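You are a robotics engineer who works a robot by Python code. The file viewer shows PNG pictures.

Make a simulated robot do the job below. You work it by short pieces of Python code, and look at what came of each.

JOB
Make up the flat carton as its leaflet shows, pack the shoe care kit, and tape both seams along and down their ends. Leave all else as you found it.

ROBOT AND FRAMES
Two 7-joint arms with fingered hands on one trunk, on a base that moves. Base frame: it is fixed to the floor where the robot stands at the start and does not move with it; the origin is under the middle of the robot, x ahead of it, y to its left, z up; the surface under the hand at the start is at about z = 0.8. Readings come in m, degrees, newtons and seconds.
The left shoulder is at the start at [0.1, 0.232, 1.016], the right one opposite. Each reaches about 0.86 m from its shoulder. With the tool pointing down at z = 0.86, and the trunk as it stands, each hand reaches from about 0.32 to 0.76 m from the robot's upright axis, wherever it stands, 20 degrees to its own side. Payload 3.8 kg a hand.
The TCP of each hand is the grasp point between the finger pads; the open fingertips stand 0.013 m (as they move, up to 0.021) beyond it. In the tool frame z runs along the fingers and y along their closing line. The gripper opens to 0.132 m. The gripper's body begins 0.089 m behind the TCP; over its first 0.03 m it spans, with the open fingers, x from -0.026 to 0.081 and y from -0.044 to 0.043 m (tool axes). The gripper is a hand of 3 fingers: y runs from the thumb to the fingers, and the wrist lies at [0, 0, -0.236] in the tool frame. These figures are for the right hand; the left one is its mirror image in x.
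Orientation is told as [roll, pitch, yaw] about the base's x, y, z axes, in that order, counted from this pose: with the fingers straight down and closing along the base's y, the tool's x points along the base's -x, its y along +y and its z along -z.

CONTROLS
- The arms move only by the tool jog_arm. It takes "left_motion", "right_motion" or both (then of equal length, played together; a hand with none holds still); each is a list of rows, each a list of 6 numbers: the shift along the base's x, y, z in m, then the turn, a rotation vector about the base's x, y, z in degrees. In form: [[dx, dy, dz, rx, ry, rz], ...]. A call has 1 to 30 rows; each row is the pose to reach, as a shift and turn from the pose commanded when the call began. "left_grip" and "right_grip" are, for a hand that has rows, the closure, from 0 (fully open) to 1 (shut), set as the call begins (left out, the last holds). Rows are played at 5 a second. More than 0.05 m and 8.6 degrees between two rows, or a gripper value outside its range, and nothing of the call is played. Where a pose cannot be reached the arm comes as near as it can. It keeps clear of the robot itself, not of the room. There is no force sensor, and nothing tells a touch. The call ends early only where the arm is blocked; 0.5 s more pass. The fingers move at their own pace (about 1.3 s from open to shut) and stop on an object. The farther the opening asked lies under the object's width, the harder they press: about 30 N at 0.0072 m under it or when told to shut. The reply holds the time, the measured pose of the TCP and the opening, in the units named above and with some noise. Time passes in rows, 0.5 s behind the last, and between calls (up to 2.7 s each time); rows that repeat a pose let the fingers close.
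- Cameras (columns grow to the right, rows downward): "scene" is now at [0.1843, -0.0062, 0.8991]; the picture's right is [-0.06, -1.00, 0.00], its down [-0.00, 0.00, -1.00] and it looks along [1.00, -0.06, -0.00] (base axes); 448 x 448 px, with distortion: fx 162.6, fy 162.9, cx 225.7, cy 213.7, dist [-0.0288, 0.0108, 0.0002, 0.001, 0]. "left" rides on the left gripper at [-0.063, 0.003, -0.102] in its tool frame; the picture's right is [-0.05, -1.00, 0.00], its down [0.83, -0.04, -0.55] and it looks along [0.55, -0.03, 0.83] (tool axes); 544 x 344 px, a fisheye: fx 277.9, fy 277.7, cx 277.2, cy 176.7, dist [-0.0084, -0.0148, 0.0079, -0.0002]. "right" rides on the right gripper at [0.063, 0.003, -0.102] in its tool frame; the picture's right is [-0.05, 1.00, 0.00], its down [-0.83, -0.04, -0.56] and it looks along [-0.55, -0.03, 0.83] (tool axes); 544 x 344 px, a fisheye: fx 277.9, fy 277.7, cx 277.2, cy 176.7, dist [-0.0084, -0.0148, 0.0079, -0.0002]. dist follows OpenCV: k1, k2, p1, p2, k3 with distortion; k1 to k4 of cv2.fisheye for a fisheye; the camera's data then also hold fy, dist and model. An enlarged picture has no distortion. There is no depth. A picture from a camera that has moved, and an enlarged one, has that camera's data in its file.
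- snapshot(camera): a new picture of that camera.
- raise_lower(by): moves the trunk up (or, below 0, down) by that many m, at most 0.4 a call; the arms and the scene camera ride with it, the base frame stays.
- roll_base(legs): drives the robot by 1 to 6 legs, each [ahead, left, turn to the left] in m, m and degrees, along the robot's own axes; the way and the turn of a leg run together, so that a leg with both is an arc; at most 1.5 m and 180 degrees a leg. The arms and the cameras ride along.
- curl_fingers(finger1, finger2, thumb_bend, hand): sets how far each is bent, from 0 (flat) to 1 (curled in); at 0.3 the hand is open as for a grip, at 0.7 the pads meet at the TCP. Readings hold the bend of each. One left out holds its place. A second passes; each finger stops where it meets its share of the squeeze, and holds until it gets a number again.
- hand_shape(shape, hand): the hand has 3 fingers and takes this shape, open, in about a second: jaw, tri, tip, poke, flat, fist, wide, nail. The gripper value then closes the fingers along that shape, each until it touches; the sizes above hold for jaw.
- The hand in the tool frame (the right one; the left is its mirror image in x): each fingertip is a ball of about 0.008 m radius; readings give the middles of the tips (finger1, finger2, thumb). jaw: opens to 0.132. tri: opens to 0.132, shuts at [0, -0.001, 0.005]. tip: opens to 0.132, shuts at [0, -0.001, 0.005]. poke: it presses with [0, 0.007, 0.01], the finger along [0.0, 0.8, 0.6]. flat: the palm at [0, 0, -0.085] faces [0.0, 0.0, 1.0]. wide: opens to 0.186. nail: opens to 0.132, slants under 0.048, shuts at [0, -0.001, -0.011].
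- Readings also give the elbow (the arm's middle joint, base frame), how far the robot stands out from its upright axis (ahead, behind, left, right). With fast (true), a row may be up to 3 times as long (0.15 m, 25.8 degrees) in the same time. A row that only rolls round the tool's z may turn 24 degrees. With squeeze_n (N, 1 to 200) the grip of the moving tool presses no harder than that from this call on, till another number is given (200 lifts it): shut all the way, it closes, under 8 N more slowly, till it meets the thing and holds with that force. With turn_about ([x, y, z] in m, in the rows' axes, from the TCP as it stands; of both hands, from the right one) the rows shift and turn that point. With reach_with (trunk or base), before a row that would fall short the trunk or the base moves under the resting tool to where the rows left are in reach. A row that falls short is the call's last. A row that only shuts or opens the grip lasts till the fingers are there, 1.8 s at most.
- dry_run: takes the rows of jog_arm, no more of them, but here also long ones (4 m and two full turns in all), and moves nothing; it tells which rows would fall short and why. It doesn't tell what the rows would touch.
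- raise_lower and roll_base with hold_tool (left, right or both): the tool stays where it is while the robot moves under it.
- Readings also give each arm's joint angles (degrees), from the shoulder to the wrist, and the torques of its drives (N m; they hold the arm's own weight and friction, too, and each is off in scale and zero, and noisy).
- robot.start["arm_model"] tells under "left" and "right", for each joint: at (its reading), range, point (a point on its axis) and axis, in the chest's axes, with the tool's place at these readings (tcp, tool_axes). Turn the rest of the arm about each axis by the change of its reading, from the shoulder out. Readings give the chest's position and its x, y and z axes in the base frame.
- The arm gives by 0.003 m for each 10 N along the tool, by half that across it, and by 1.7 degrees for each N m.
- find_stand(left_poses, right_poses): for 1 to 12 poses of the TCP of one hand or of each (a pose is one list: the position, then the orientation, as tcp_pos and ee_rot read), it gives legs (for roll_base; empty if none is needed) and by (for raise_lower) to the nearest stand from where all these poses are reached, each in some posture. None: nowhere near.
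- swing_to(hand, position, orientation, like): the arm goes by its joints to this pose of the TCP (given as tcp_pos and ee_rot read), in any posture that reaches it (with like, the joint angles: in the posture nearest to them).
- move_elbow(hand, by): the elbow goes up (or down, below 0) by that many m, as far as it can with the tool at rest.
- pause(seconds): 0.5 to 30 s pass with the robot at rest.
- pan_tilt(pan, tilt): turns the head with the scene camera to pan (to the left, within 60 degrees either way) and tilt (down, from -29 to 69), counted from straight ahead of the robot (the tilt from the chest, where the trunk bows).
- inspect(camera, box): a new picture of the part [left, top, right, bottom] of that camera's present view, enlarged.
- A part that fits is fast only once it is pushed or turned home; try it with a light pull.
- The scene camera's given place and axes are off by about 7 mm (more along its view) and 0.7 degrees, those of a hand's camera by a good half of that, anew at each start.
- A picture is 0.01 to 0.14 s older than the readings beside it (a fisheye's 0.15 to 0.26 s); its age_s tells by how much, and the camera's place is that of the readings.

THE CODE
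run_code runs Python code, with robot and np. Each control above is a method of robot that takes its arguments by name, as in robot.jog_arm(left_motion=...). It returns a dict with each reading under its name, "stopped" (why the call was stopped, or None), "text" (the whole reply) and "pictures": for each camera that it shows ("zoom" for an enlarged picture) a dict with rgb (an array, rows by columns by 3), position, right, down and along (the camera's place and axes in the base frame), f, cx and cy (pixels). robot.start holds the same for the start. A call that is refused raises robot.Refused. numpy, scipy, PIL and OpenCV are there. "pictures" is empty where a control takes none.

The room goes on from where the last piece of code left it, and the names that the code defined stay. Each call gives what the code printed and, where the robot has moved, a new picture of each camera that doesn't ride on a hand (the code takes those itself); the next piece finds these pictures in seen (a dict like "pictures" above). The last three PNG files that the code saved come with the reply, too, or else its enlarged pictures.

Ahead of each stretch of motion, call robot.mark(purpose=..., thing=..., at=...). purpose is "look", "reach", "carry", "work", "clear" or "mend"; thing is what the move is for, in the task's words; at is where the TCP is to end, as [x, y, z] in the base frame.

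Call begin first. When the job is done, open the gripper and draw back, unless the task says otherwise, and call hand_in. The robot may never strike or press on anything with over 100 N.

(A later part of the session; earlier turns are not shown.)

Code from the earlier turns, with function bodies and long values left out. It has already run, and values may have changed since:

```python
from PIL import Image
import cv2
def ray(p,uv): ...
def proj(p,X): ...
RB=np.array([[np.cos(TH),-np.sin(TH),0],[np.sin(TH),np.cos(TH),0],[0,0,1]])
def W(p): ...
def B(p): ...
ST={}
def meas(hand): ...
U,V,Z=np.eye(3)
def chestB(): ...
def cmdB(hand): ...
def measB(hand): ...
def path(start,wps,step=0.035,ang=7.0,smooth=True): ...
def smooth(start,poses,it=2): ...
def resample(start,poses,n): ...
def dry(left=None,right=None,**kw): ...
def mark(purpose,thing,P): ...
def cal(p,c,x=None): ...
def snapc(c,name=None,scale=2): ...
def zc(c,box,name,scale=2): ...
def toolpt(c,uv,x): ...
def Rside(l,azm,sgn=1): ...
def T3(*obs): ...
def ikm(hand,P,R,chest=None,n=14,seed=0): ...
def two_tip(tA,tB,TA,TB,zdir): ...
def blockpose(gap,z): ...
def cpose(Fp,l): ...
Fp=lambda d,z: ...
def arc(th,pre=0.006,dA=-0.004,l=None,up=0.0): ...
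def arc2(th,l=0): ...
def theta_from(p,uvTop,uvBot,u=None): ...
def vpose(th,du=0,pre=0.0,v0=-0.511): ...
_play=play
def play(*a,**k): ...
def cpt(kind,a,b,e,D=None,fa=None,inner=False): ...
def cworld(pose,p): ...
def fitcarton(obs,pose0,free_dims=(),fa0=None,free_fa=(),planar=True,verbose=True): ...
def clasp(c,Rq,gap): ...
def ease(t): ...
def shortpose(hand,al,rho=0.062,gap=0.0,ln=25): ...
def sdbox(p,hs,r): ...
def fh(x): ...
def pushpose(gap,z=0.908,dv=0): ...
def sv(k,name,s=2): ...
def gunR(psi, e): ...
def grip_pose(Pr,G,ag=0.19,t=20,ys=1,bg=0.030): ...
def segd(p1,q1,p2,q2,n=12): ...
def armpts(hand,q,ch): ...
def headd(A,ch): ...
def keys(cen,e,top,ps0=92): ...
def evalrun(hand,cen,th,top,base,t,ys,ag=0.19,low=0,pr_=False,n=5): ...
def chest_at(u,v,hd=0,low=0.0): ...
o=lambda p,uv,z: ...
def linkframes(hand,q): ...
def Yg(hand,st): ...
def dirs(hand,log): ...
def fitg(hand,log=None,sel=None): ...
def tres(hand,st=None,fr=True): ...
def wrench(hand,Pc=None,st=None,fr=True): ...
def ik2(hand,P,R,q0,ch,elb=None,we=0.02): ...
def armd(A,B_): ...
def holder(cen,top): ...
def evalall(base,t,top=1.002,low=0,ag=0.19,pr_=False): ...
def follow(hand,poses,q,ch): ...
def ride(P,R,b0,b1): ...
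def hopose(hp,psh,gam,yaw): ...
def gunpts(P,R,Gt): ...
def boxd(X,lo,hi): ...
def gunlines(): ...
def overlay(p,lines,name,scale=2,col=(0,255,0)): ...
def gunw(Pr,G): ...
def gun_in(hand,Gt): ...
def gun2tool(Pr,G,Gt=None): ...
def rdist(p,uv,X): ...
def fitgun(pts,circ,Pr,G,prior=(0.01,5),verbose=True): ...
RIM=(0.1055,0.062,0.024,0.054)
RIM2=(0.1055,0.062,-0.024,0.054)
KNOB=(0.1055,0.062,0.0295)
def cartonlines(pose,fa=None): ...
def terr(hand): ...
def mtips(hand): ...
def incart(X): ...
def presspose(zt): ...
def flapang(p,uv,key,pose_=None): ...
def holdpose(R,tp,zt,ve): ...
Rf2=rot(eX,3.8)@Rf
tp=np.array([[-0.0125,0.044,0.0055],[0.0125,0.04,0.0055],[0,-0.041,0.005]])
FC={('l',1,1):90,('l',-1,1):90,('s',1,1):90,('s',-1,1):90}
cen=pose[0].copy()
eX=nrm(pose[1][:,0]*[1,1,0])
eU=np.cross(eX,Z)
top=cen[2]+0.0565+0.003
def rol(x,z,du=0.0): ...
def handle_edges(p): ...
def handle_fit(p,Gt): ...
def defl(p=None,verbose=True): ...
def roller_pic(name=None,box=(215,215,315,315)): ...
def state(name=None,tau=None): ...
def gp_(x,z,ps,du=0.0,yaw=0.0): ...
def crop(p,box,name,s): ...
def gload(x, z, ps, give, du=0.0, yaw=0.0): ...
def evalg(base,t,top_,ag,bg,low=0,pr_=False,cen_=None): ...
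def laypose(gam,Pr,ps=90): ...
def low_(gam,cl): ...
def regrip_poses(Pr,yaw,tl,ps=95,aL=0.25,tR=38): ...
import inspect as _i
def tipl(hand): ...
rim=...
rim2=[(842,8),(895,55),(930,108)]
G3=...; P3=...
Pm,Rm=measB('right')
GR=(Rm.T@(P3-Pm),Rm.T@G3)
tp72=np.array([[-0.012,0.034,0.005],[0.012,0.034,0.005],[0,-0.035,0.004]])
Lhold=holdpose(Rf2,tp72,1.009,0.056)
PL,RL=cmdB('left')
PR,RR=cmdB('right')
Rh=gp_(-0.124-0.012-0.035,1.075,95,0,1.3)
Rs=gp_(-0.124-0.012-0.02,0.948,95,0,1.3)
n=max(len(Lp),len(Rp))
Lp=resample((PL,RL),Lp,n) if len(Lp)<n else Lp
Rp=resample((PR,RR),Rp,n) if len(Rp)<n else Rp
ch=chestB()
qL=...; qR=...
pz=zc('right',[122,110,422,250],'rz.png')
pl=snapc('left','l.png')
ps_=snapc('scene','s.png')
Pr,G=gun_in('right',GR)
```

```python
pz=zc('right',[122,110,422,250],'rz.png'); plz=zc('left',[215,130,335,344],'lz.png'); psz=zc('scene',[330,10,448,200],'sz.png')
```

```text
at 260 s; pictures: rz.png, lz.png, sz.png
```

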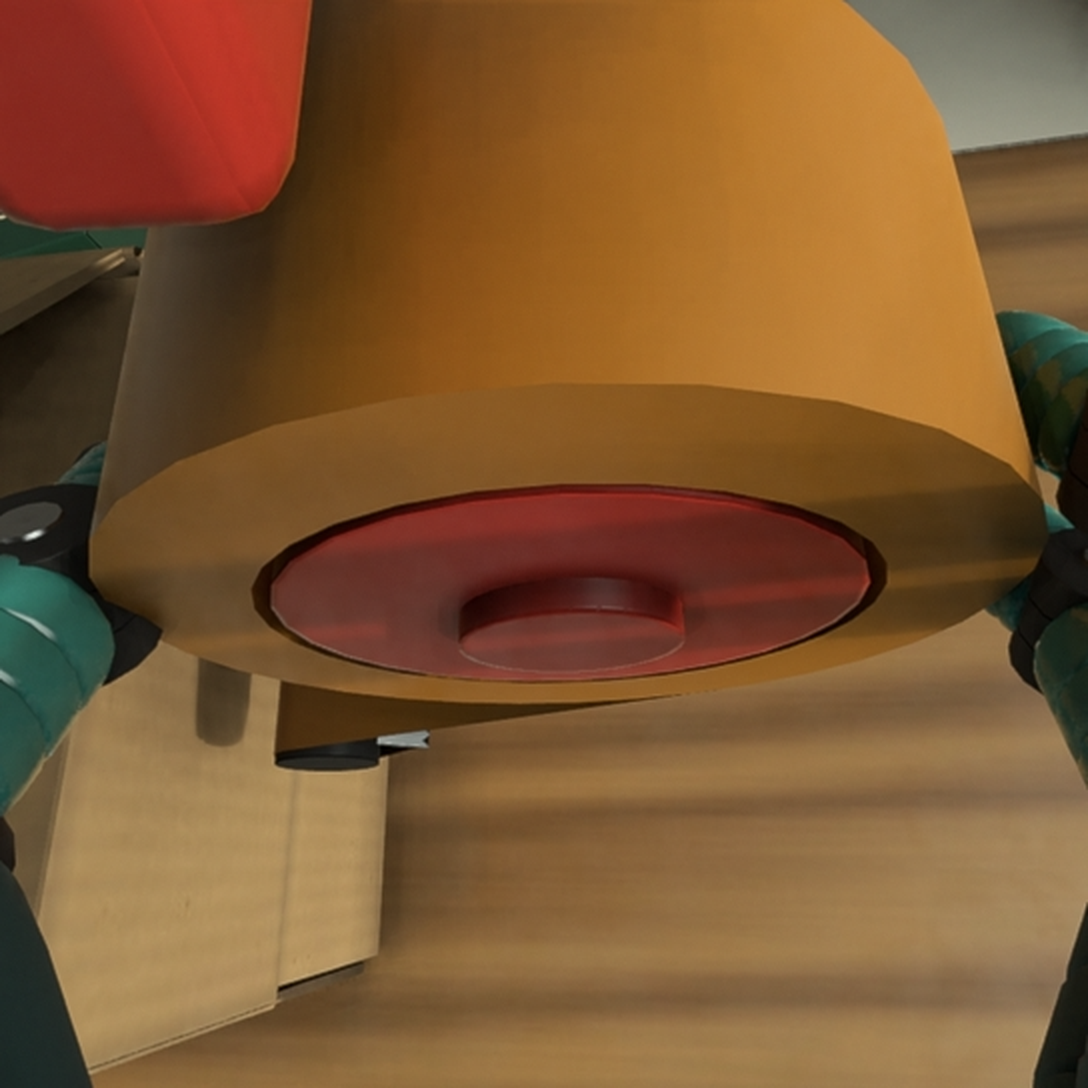

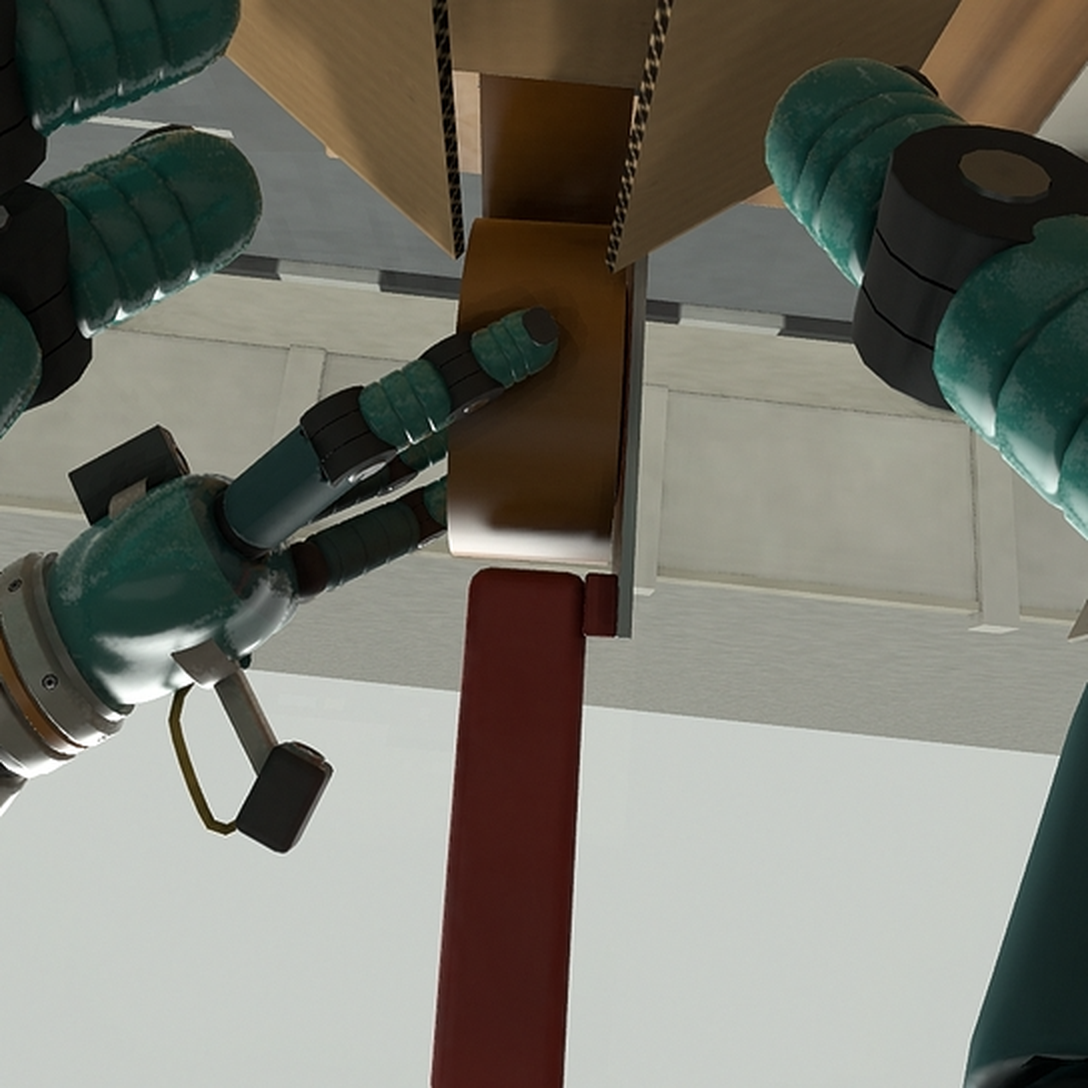

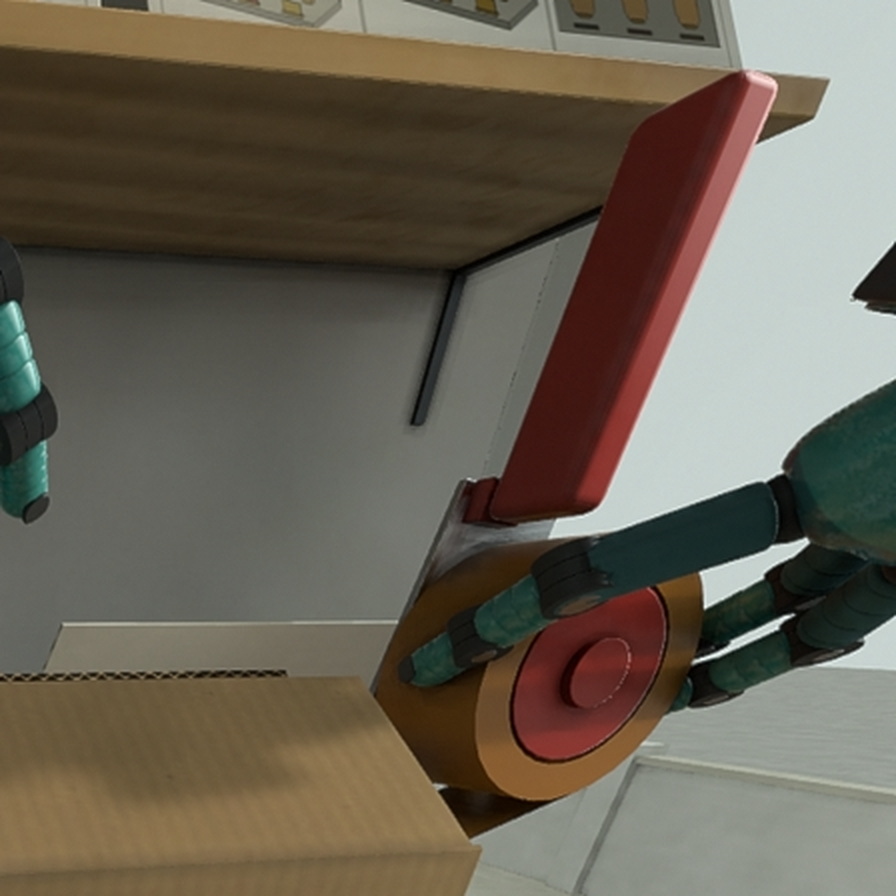

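```python
rim=[(89,560),(130,495),(270,428),(420,395),(600,382),(800,396),(950,435),(1030,490),(1046,535),(1005,598),(860,661),(660,697),(460,703),(280,680),(160,637)]
rim2=[(850,8),(905,55),(938,108)]
Pr,G=gun_in('right',GR)
P3,G3=fitgun([(pz,(572,641),KNOB),(psz,(601,672),KNOB)],[(pz,rim,RIM),(pz,rim2,RIM2),(pz,[(276,761),(327,771),(379,763)],(0,0,0.025,0.012)),(plz,[(475,222),(459,300),(448,440),(448,530)],RIM),(plz,[(626,300),(620,430),(612,540)],RIM2)],Pr,G,prior=(0.005,3))
Pm,Rm=measB('right'); GR=(Rm.T@(P3-Pm),Rm.T@G3); GR0=GR; print(GR, incart(P3), (G3.T@np.c_[eU,eX,Z]).round(3))
print('tips',((mtips('right')-P3)@G3).round(4))
overlay(pz,gunw(P3,G3),'rz.png'); overlay(plz,gunw(P3,G3),'lz.png'); overlay(psz,gunw(P3,G3),'sz.png')
```

```text
roller [ 0.145  -0.4948  0.9498] shift [-0.0021 -0.0001 -0.0012] rot [0.1 1.9 0.2] res [1.5 1.8 0.1 0.7 0.7 0.6 0.5 0.4 0.3 0.1 0.1 0.3 0.  0.  0.3 0.5 0.3 0.
 0.2 0.2 0.1 0.5 0.1 0.2 0.2 0.1 0.3 0.5 0.3 0.5]
(array([-0.08441141, -0.06289811,  0.06357612]), array([[ 8.34607458e-01, -8.00540051e-03, -5.50786987e-01],
       [ 9.24512444e-03,  9.99957125e-01, -5.24717328e-04],
       [-5.50767573e-01,  4.65416124e-03, -8.34645685e-01]])) [[-0.00224477 -0.15745762  0.94983113]] [[ 0.043 -0.087  0.995]
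 [ 0.026 -0.996 -0.088]
 [-0.999 -0.029  0.041]]
tips [[ 0.1141  0.1194 -0.0043]
 [ 0.0936  0.1194  0.0087]
 [ 0.1029  0.0034  0.0035]]
at 260 s; pictures: rz.png, lz.png, sz.png
```

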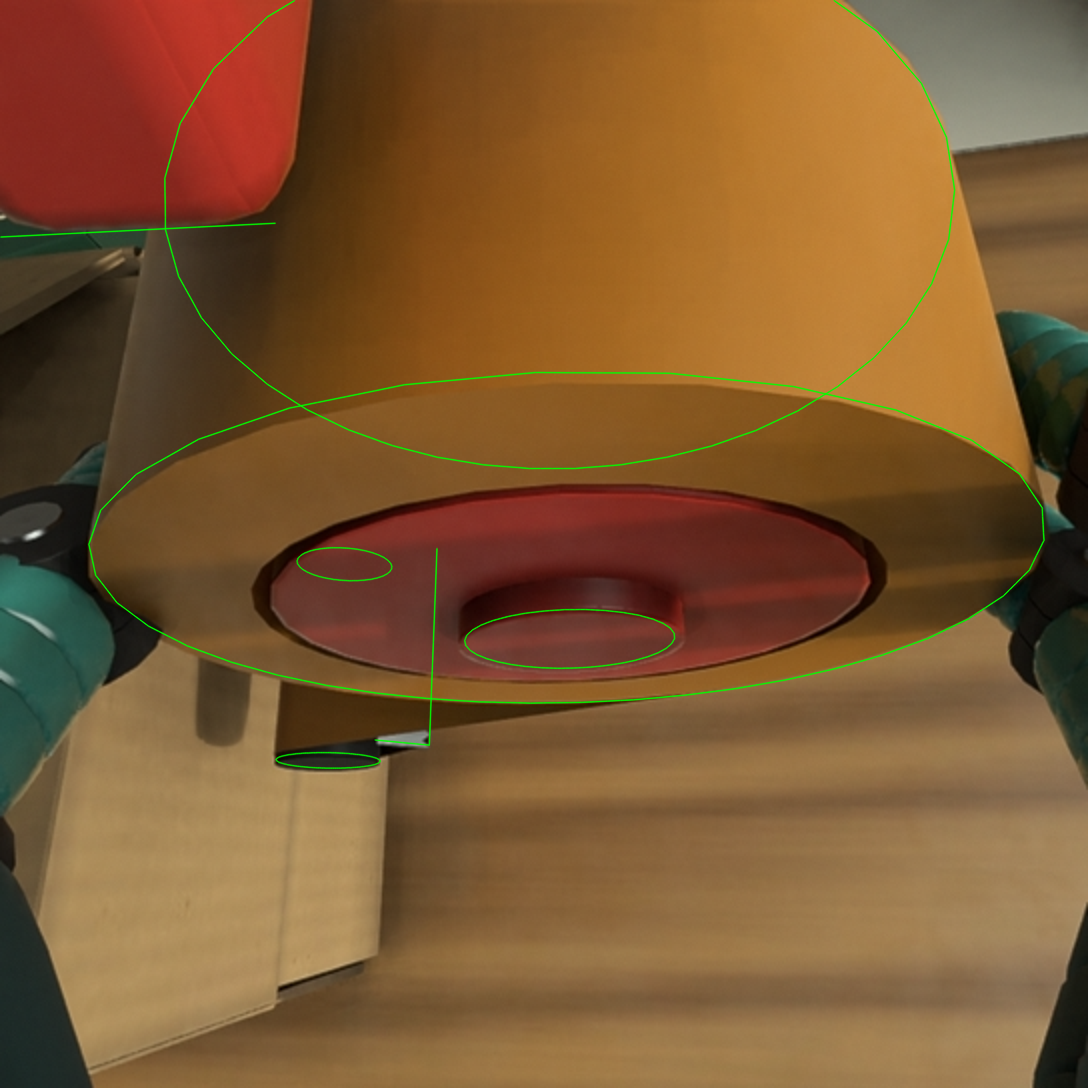

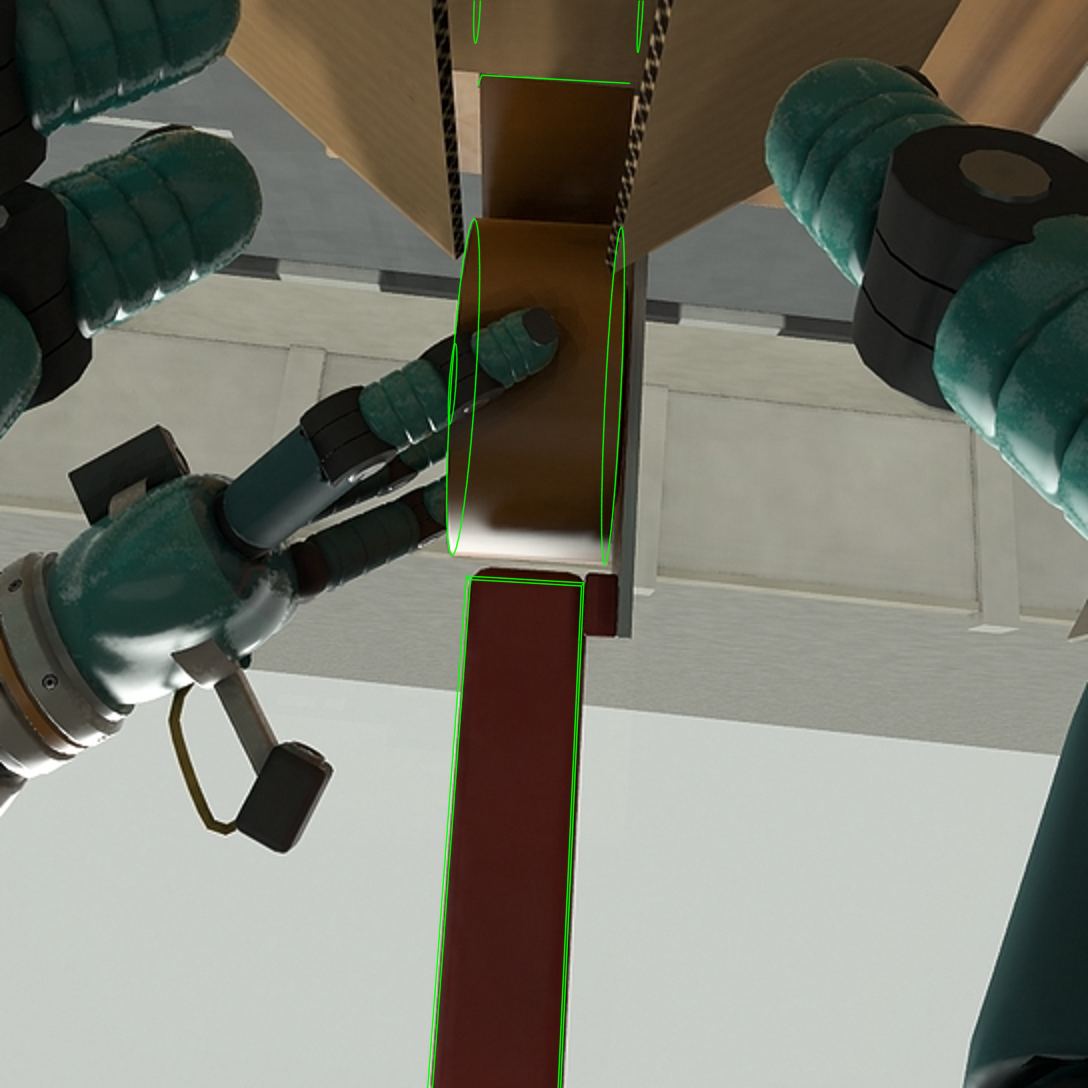

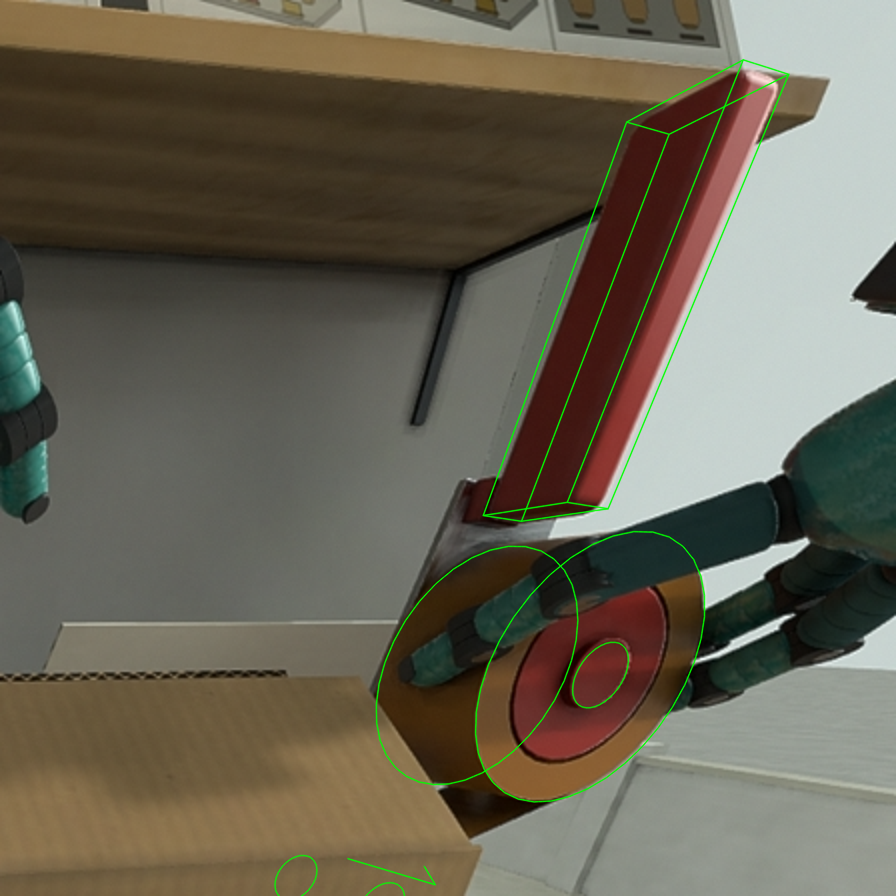

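```python
def roller2(name=None,box=(160,195,256,291)):
    p=cal(robot.inspect(camera='right',box=list(box))['pictures']['zoom'],'right')
    im=np.asarray(p['rgb']).astype(float); m=((im.max(2)<85)&(im[...,0]<im[...,2]*1.35+6)).astype('uint8')
    Pr,G=gun_in('right',GR); c0=proj(p,W((Pr+G[:,2]*0.025)[None]))[0]
    mk=np.zeros_like(m); mk[max(0,int(c0[1]-70)):int(c0[1]+70),:]=1; m=cv2.morphologyEx(m*mk,cv2.MORPH_OPEN,np.ones((5,5),'uint8'))
    n_,lab,st_,ce=cv2.connectedComponentsWithStats(m)
    c_=[i for i in range(1,n_) if 100<st_[i,2]<260 and st_[i,3]<75]
    if name: Image.fromarray(np.asarray(p['rgb']).astype('uint8')).resize((1088,1088),Image.BICUBIC).save(name)
    if not c_: return None,p,st_
    i=max(c_,key=lambda i:st_[i,4]); x,y,w_,h_,_=st_[i]; ys,xs=np.where(lab==i)
    o_=(B(p['position'])-Pr)@G; out=[]
    for uv in((x-0.5,ys[xs<x+6].mean()),(x+75,y+h_-0.5)):
        d=(RB.T@ray(p,uv)[0])@G; out.append(o_-d*o_[0]/d[0])
    return np.array([out[0][1],out[1][2]]),p,st_[i]
RP2,_,s_=roller2('rz.png'); print(RP2,s_)
def state2(name=None):
    x,p,s_=roller2(name); Pr,G=gun_in('right',GR)
    d=x-RP2 if x is not None else np.zeros(2)
    if x is None: print('roller not found')
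    Pm=Pr+G[:,1]*d[0]+G[:,2]*d[1]-G[:,0]*0.062*d[0]/0.1055
    print('t',ST['time_s'],'free roller',incart(Pr)[0].round(4),'give b,c mm',(d*1000).round(1),'-> roller',incart(Pm)[0].round(4),'psi %.1f'%np.degrees(np.arctan2(G[2,0],G[:,0]@eX)),'F',wrench('right',Pm)[0],'| L',wrench('left')[0],'tips y',np.array(ST['right_fingertips'])[:,1])
    return Pm
ER=np.array([0.001,-0.001,-0.001])
Lc=np.array([Lhold[0][0]+0.002,Lhold[0][1],0.999])
Lp=path(cmdB('left'),[(Lc+[0,0,0.05],Rf2,0.025),(Lc+[0,0,0.012],Rf2,0.013),(Lc,Rf2,0.006)])
Rp=resample(cmdB('right'),[gp_(-0.124-0.012-0.004,0.948,95,0,1.3)],len(Lp))
mark('work','carton long flaps',Lc)
r=play(left=Lp,right=Rp)
print(incart(mtips('left')).round(4)); state2('rz.png'); pl=snapc('left','l.png'); pr=snapc('right','r.png')
```

```text
[-0.01255248  0.02725134] [ 201  230  171   48 5666]
t 263.1 stopped: None | base uv [-0.374 -0.152] hd -7.8 chest [-0.392 -0.149  1.183]
  left P [ 0.1431 -0.2852  1.0154] z [-0.05 -0.54 -0.84] y [-1.   -0.01  0.07] w 0.0517 bend [0.56, 0.55, 0.54] q [75.6, 21.9, -35.6, 73.3, -102.1, 87.7, 64.5] elb [-0.01  0.07  1.1 ] ('err', array([-0.0038, -0.0012,  0.0164]))
  right P [ 0.1402 -0.5475  1.0494] z [ 0.83  0.07 -0.55] y [ 0.03 -1.   -0.07] w 0.0974 bend [0.4, 0.4, 0.41] q [89.3, 93.5, -92.3, 117.7, -137.3, 29.1, -17.6] elb [-0.31 -0.7   1.27] ('err', array([-0.0016, -0.0001,  0.0002]))
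[[-0.034   0.0595  1.0065]
 [-0.036   0.0394  1.0195]
 [ 0.0324  0.0496  1.0093]]
t 263.1 free roller [-0.0029 -0.1394  0.9489] give b,c mm [2.1 0.6] -> roller [-0.0035 -0.1414  0.9475] psi 94.8 F [ 4.1  1.9 -7.7] | L [-1.1 -0.4 25. ] tips y [ 0.0576  0.0574 -0.0585]
at 263 s; pictures: scene, rz.png, l.png, r.png
```

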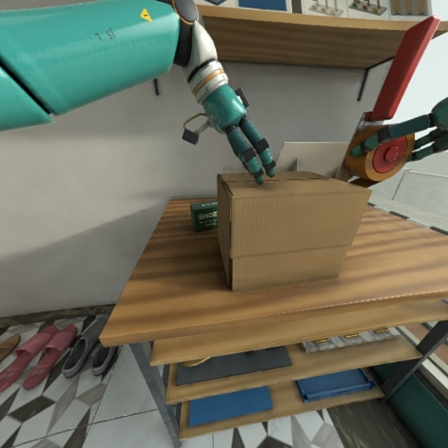

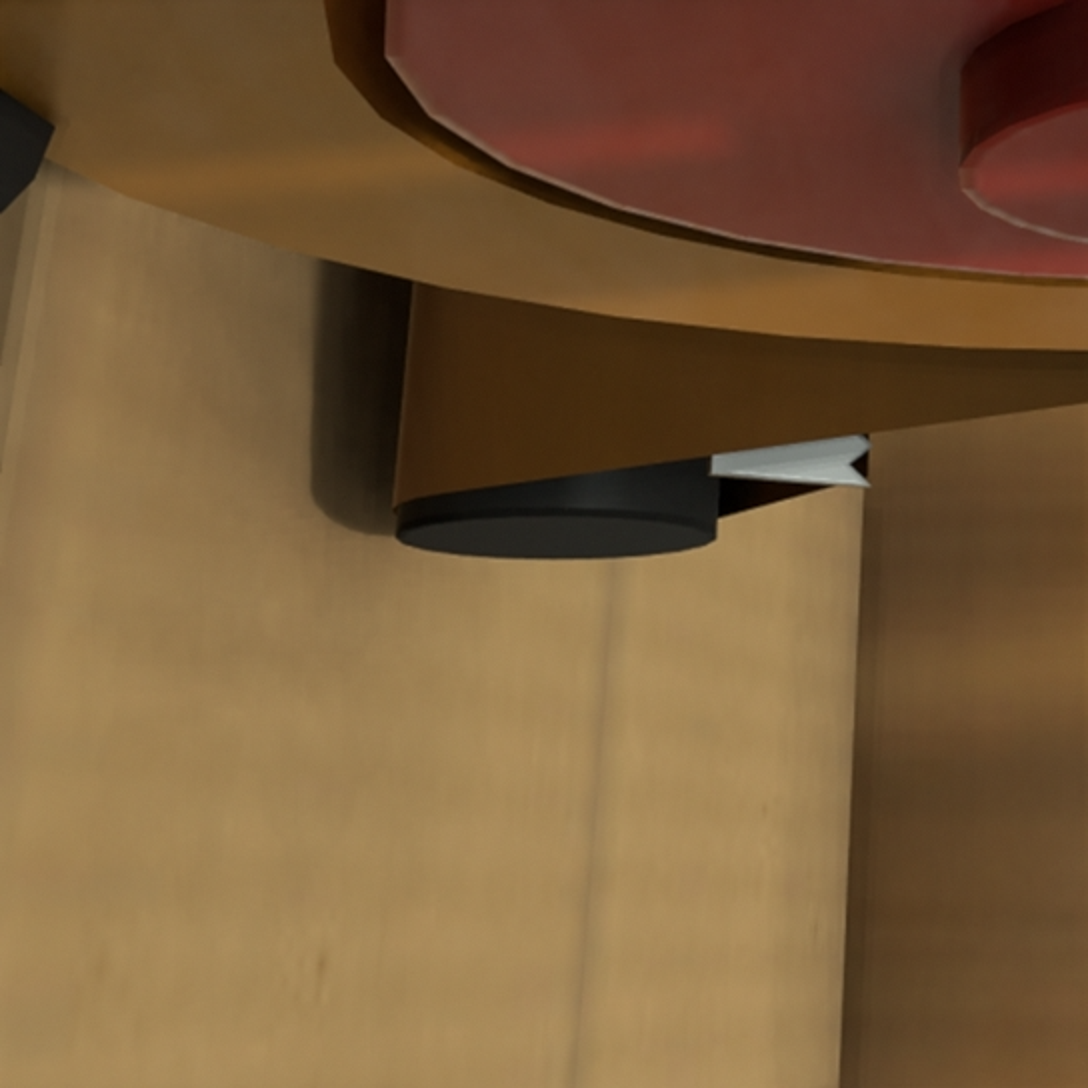

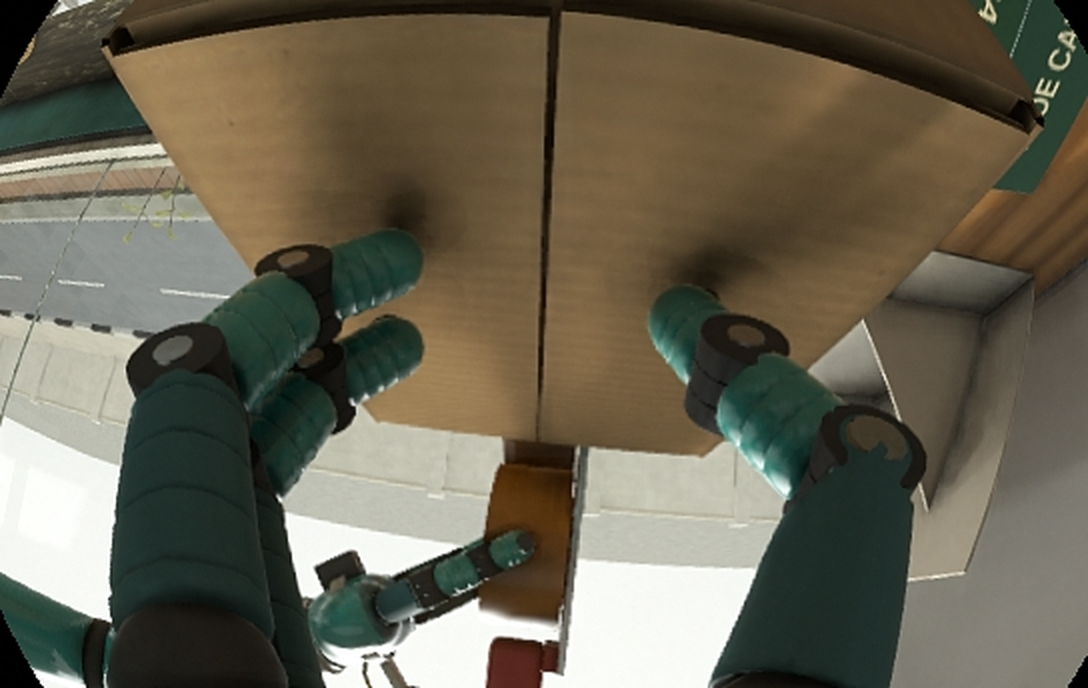

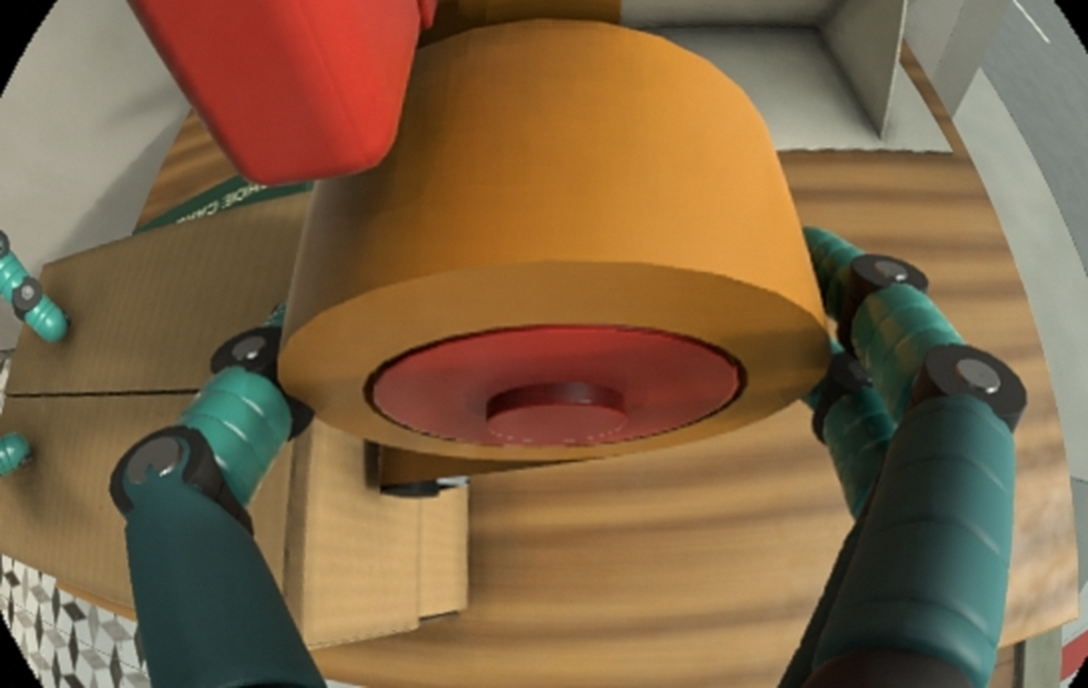

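```python
for k in range(3):
    x,p,s_=roller2(); print(x,s_,p['f'],p['cx'],p['cy'],np.round(np.array(p['along'])@meas('right')[1],4))
im=np.asarray(p['rgb']); print(im[268,190:215].tolist())
pz=zc('right',[122,110,422,250],'rz.png'); Pr,G=gun_in('right',GR); overlay(pz,gunw(Pr,G)+cartonlines((cen,np.c_[eX,-eU,Z],-1.2),FC),'rz.png')
```

```text
[-0.01035398  0.02787658] [ 202  230  171   48 5670] 1344.2 646.5 -88.2 [-0.5532 -0.0375  0.8323]
[-0.01049841  0.02787209] [ 201  230  171   48 5674] 1344.2 646.5 -88.2 [-0.5532 -0.0375  0.8323]
[-0.0104961   0.02787209] [ 201  230  169   48 5608] 1344.2 646.5 -88.2 [-0.5532 -0.0375  0.8323]
[[114, 92, 61], [115, 93, 62], [111, 89, 59], [110, 88, 58], [108, 87, 57], [108, 87, 58], [111, 90, 63], [85, 69, 45], [47, 34, 17], [30, 22, 11], [31, 26, 19], [33, 29, 23], [36, 33, 27], [38, 36, 29], [38, 35, 30], [39, 36, 31], [39, 37, 31], [39, 36, 30], [40, 37, 31], [40, 37, 31], [41, 37, 32], [40, 37, 31], [40, 38, 32], [40, 38, 33], [41, 39, 34]]
at 263 s; pictures: rz.png
```

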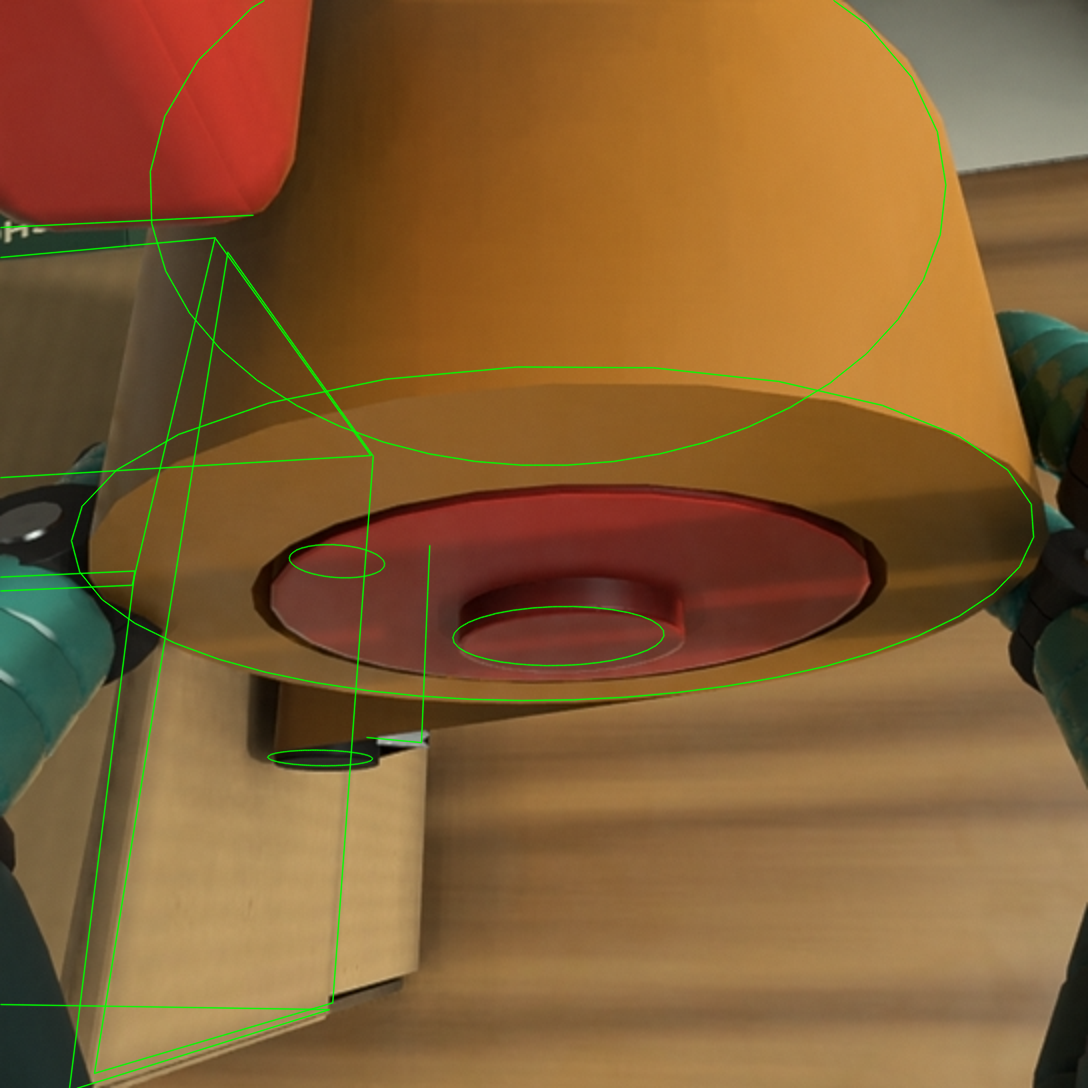

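```python
Pr,G=gun_in('right',GR)
P3,G3=fitgun([(pz,(572,641),KNOB)],[(pz,rim,RIM),(pz,rim2,RIM2),(pz,[(276,761),(327,771),(379,763)],(0,0,0.025,0.012))],Pr,G,prior=(0.003,0.5))
def camB(p): return B(p['position']), RB.T@np.c_[p['right'],p['down'],p['along']]
def camnow(hand='right'): return camB(cal(robot.snapshot(camera=hand)['pictures'][hand],hand))
Pc,Rc=camnow(); GC=(Rc.T@(P3-Pc),Rc.T@G3); PAIRS=[]
PX2=np.array([201,278.])
def state2(name=None,verbose=True):
    x,p,s_=roller2(name); Pc,Rc=camnow(); Pr,G=Pc+Rc@GC[0],Rc@GC[1]
    Pm_,Rm_=measB('right'); PAIRS.append((Rm_.T@(Pr-Pm_),Rm_.T@G))
    d=(np.array([s_[0],s_[1]+s_[3]])-PX2)*0.000155 if x is not None else np.zeros(2)
    if x is None: print('roller not found')
    Pm=Pr+G[:,1]*d[0]+G[:,2]*d[1]-G[:,0]*0.062*d[0]/0.1055
    if verbose: print('t',ST['time_s'],'free roller',incart(Pr)[0].round(4),'give b,c mm',(d*1000).round(1),'-> roller',incart(Pm)[0].round(4),'psi %.1f'%np.degrees(np.arctan2(G[2,0],G[:,0]@eX)),'c',(G[:,2]@np.c_[eU,eX,Z]).round(3),'F',wrench('right',Pm)[0],'| L',wrench('left')[0],'tips y',np.array(ST['right_fingertips'])[:,1])
    return Pm
state2()
GR=((GR[0]+PAIRS[0][0])/2,GR[1]); GR0=GR
ER=np.array([-0.002,0,0])
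tg=gp_(-0.130,0.948,95,0,1.3)
mark('work','tape',tg[0])
r=play(right=resample(cmdB('right'),[tg],3))
state2('rz.png'); pl=snapc('left','l.png'); pr=snapc('right','r.png')
```

```text
roller [ 0.1435 -0.4782  0.9479] shift [-0.0006 -0.0014 -0.001 ] rot [ 0.  -0.   0.1] res [1.9 0.1 0.3 0.3 0.2 0.2 0.1 0.1 0.1 0.1 0.1 0.2 0.1 0.1 0.2 0.1 0.1 0.2
 0.1 0.1 0.5 0.1]
t 263.1 free roller [-0.0035 -0.1409  0.9479] give b,c mm [0.2 0. ] -> roller [-0.0035 -0.141   0.9478] psi 94.8 c [-1.    -0.026  0.002] F [ 4.1  1.9 -7.7] | L [-1.1 -0.4 25. ] tips y [ 0.0576  0.0574 -0.0585]
t 264.1 stopped: None | base uv [-0.374 -0.152] hd -7.8 chest [-0.392 -0.149  1.183]
  right P [ 0.1453 -0.5417  1.0493] z [ 0.83  0.06 -0.55] y [ 0.03 -1.   -0.06] w 0.0974 bend [0.4, 0.4, 0.41] q [89.3, 91.9, -91.6, 117.7, -138.2, 31.1, -16.7] elb [-0.3  -0.69  1.27] ('err', array([ 0.0003, -0.004 ,  0.0006]))
t 264.1 free roller [ 0.0029 -0.1346  0.9481] give b,c mm [0.5 0.8] -> roller [ 0.0021 -0.135   0.9478] psi 94.3 c [-1.    -0.022 -0.   ] F [ 1.8 -1.9 -6.1] | L [-0.1  1.2 25.1] tips y [ 0.0576  0.0581 -0.0585]
at 264 s; pictures: scene, rz.png, l.png, r.png
```

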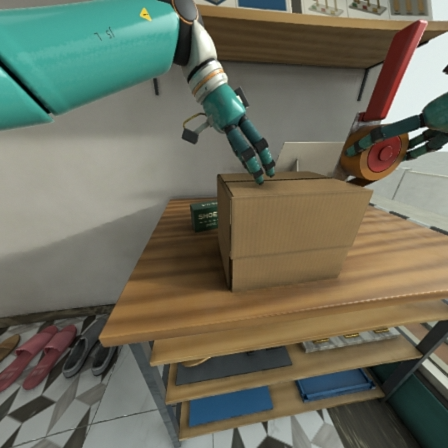

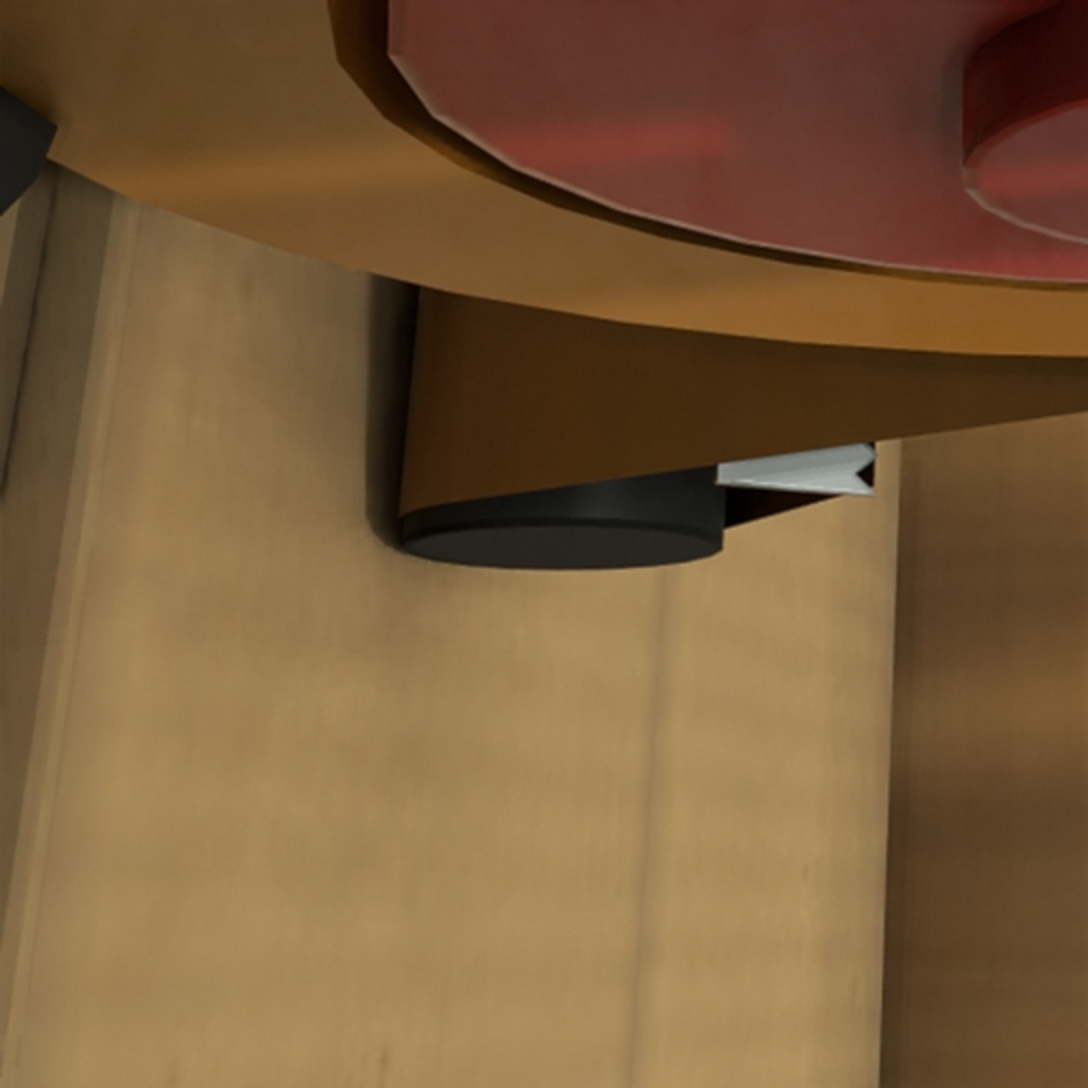

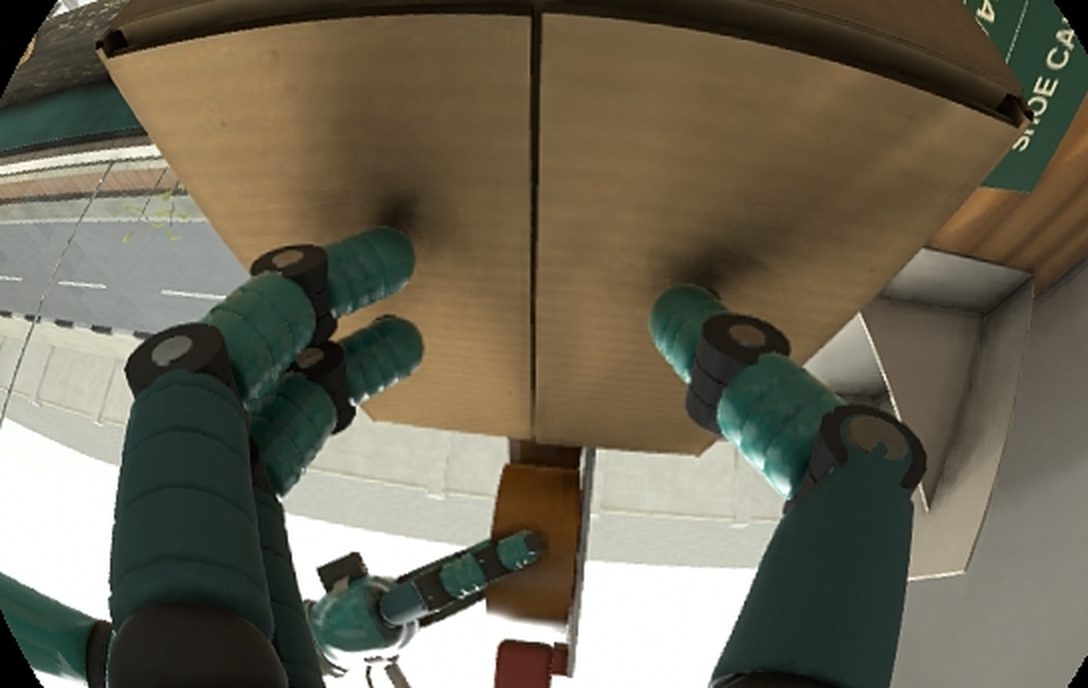

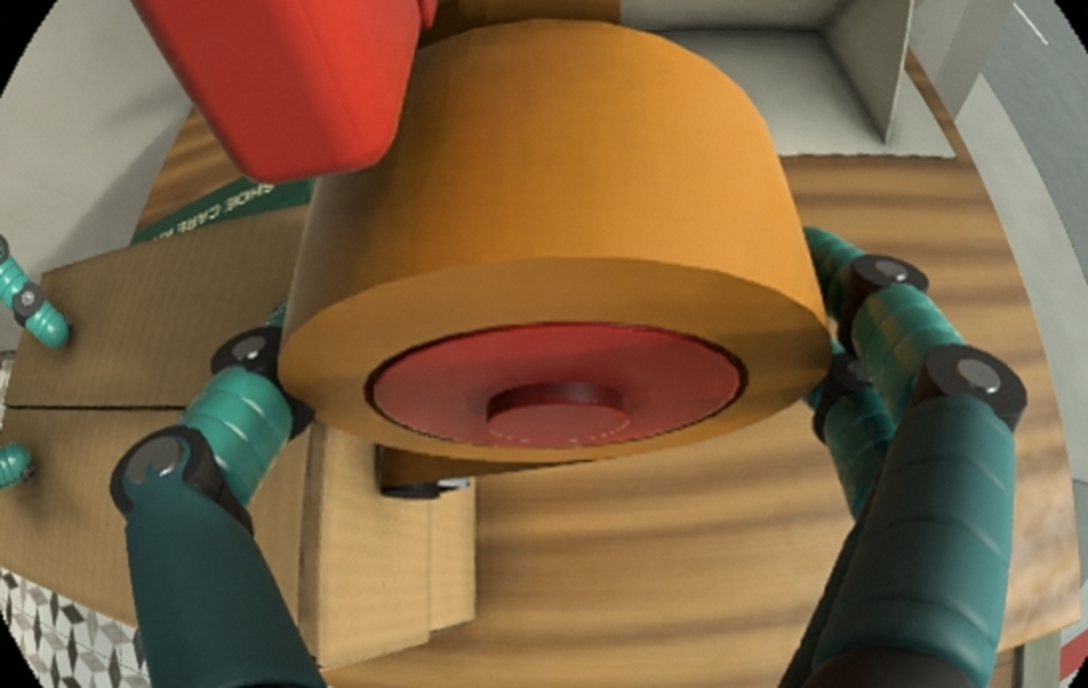

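```python
ER=np.array([0.0,0,0])
tg=gp_(-0.121,0.948,96,0,1.0)
mark('work','tape',tg[0])
r=play(right=resample(cmdB('right'),[tg],3))
state2('rz.png'); pl=snapc('left','l.png'); pr=snapc('right','r.png')
```

```text
t 265.1 stopped: None | base uv [-0.374 -0.152] hd -7.8 chest [-0.392 -0.149  1.182]
  right P [ 0.1441 -0.5376  1.0498] z [ 0.83  0.05 -0.55] y [ 0.02 -1.   -0.06] w 0.0973 bend [0.39, 0.39, 0.41] q [88.9, 91.8, -90.9, 118.8, -139.5, 32.8, -15.2] elb [-0.3  -0.69  1.27] ('err', array([ 0.0014, -0.0072,  0.0023]))
t 265.1 free roller [ 3.000e-04 -1.334e-01  9.480e-01] give b,c mm [2.9 0.5] -> roller [-1.000e-04 -1.362e-01  9.460e-01] psi 93.9 c [-1.    -0.013 -0.001] F [ 1.5 -9.1 -4.1] | L [-0.8  2.6 24.6] tips y [ 0.0584  0.0587 -0.0571]
at 265 s; pictures: scene, rz.png, l.png, r.png
```

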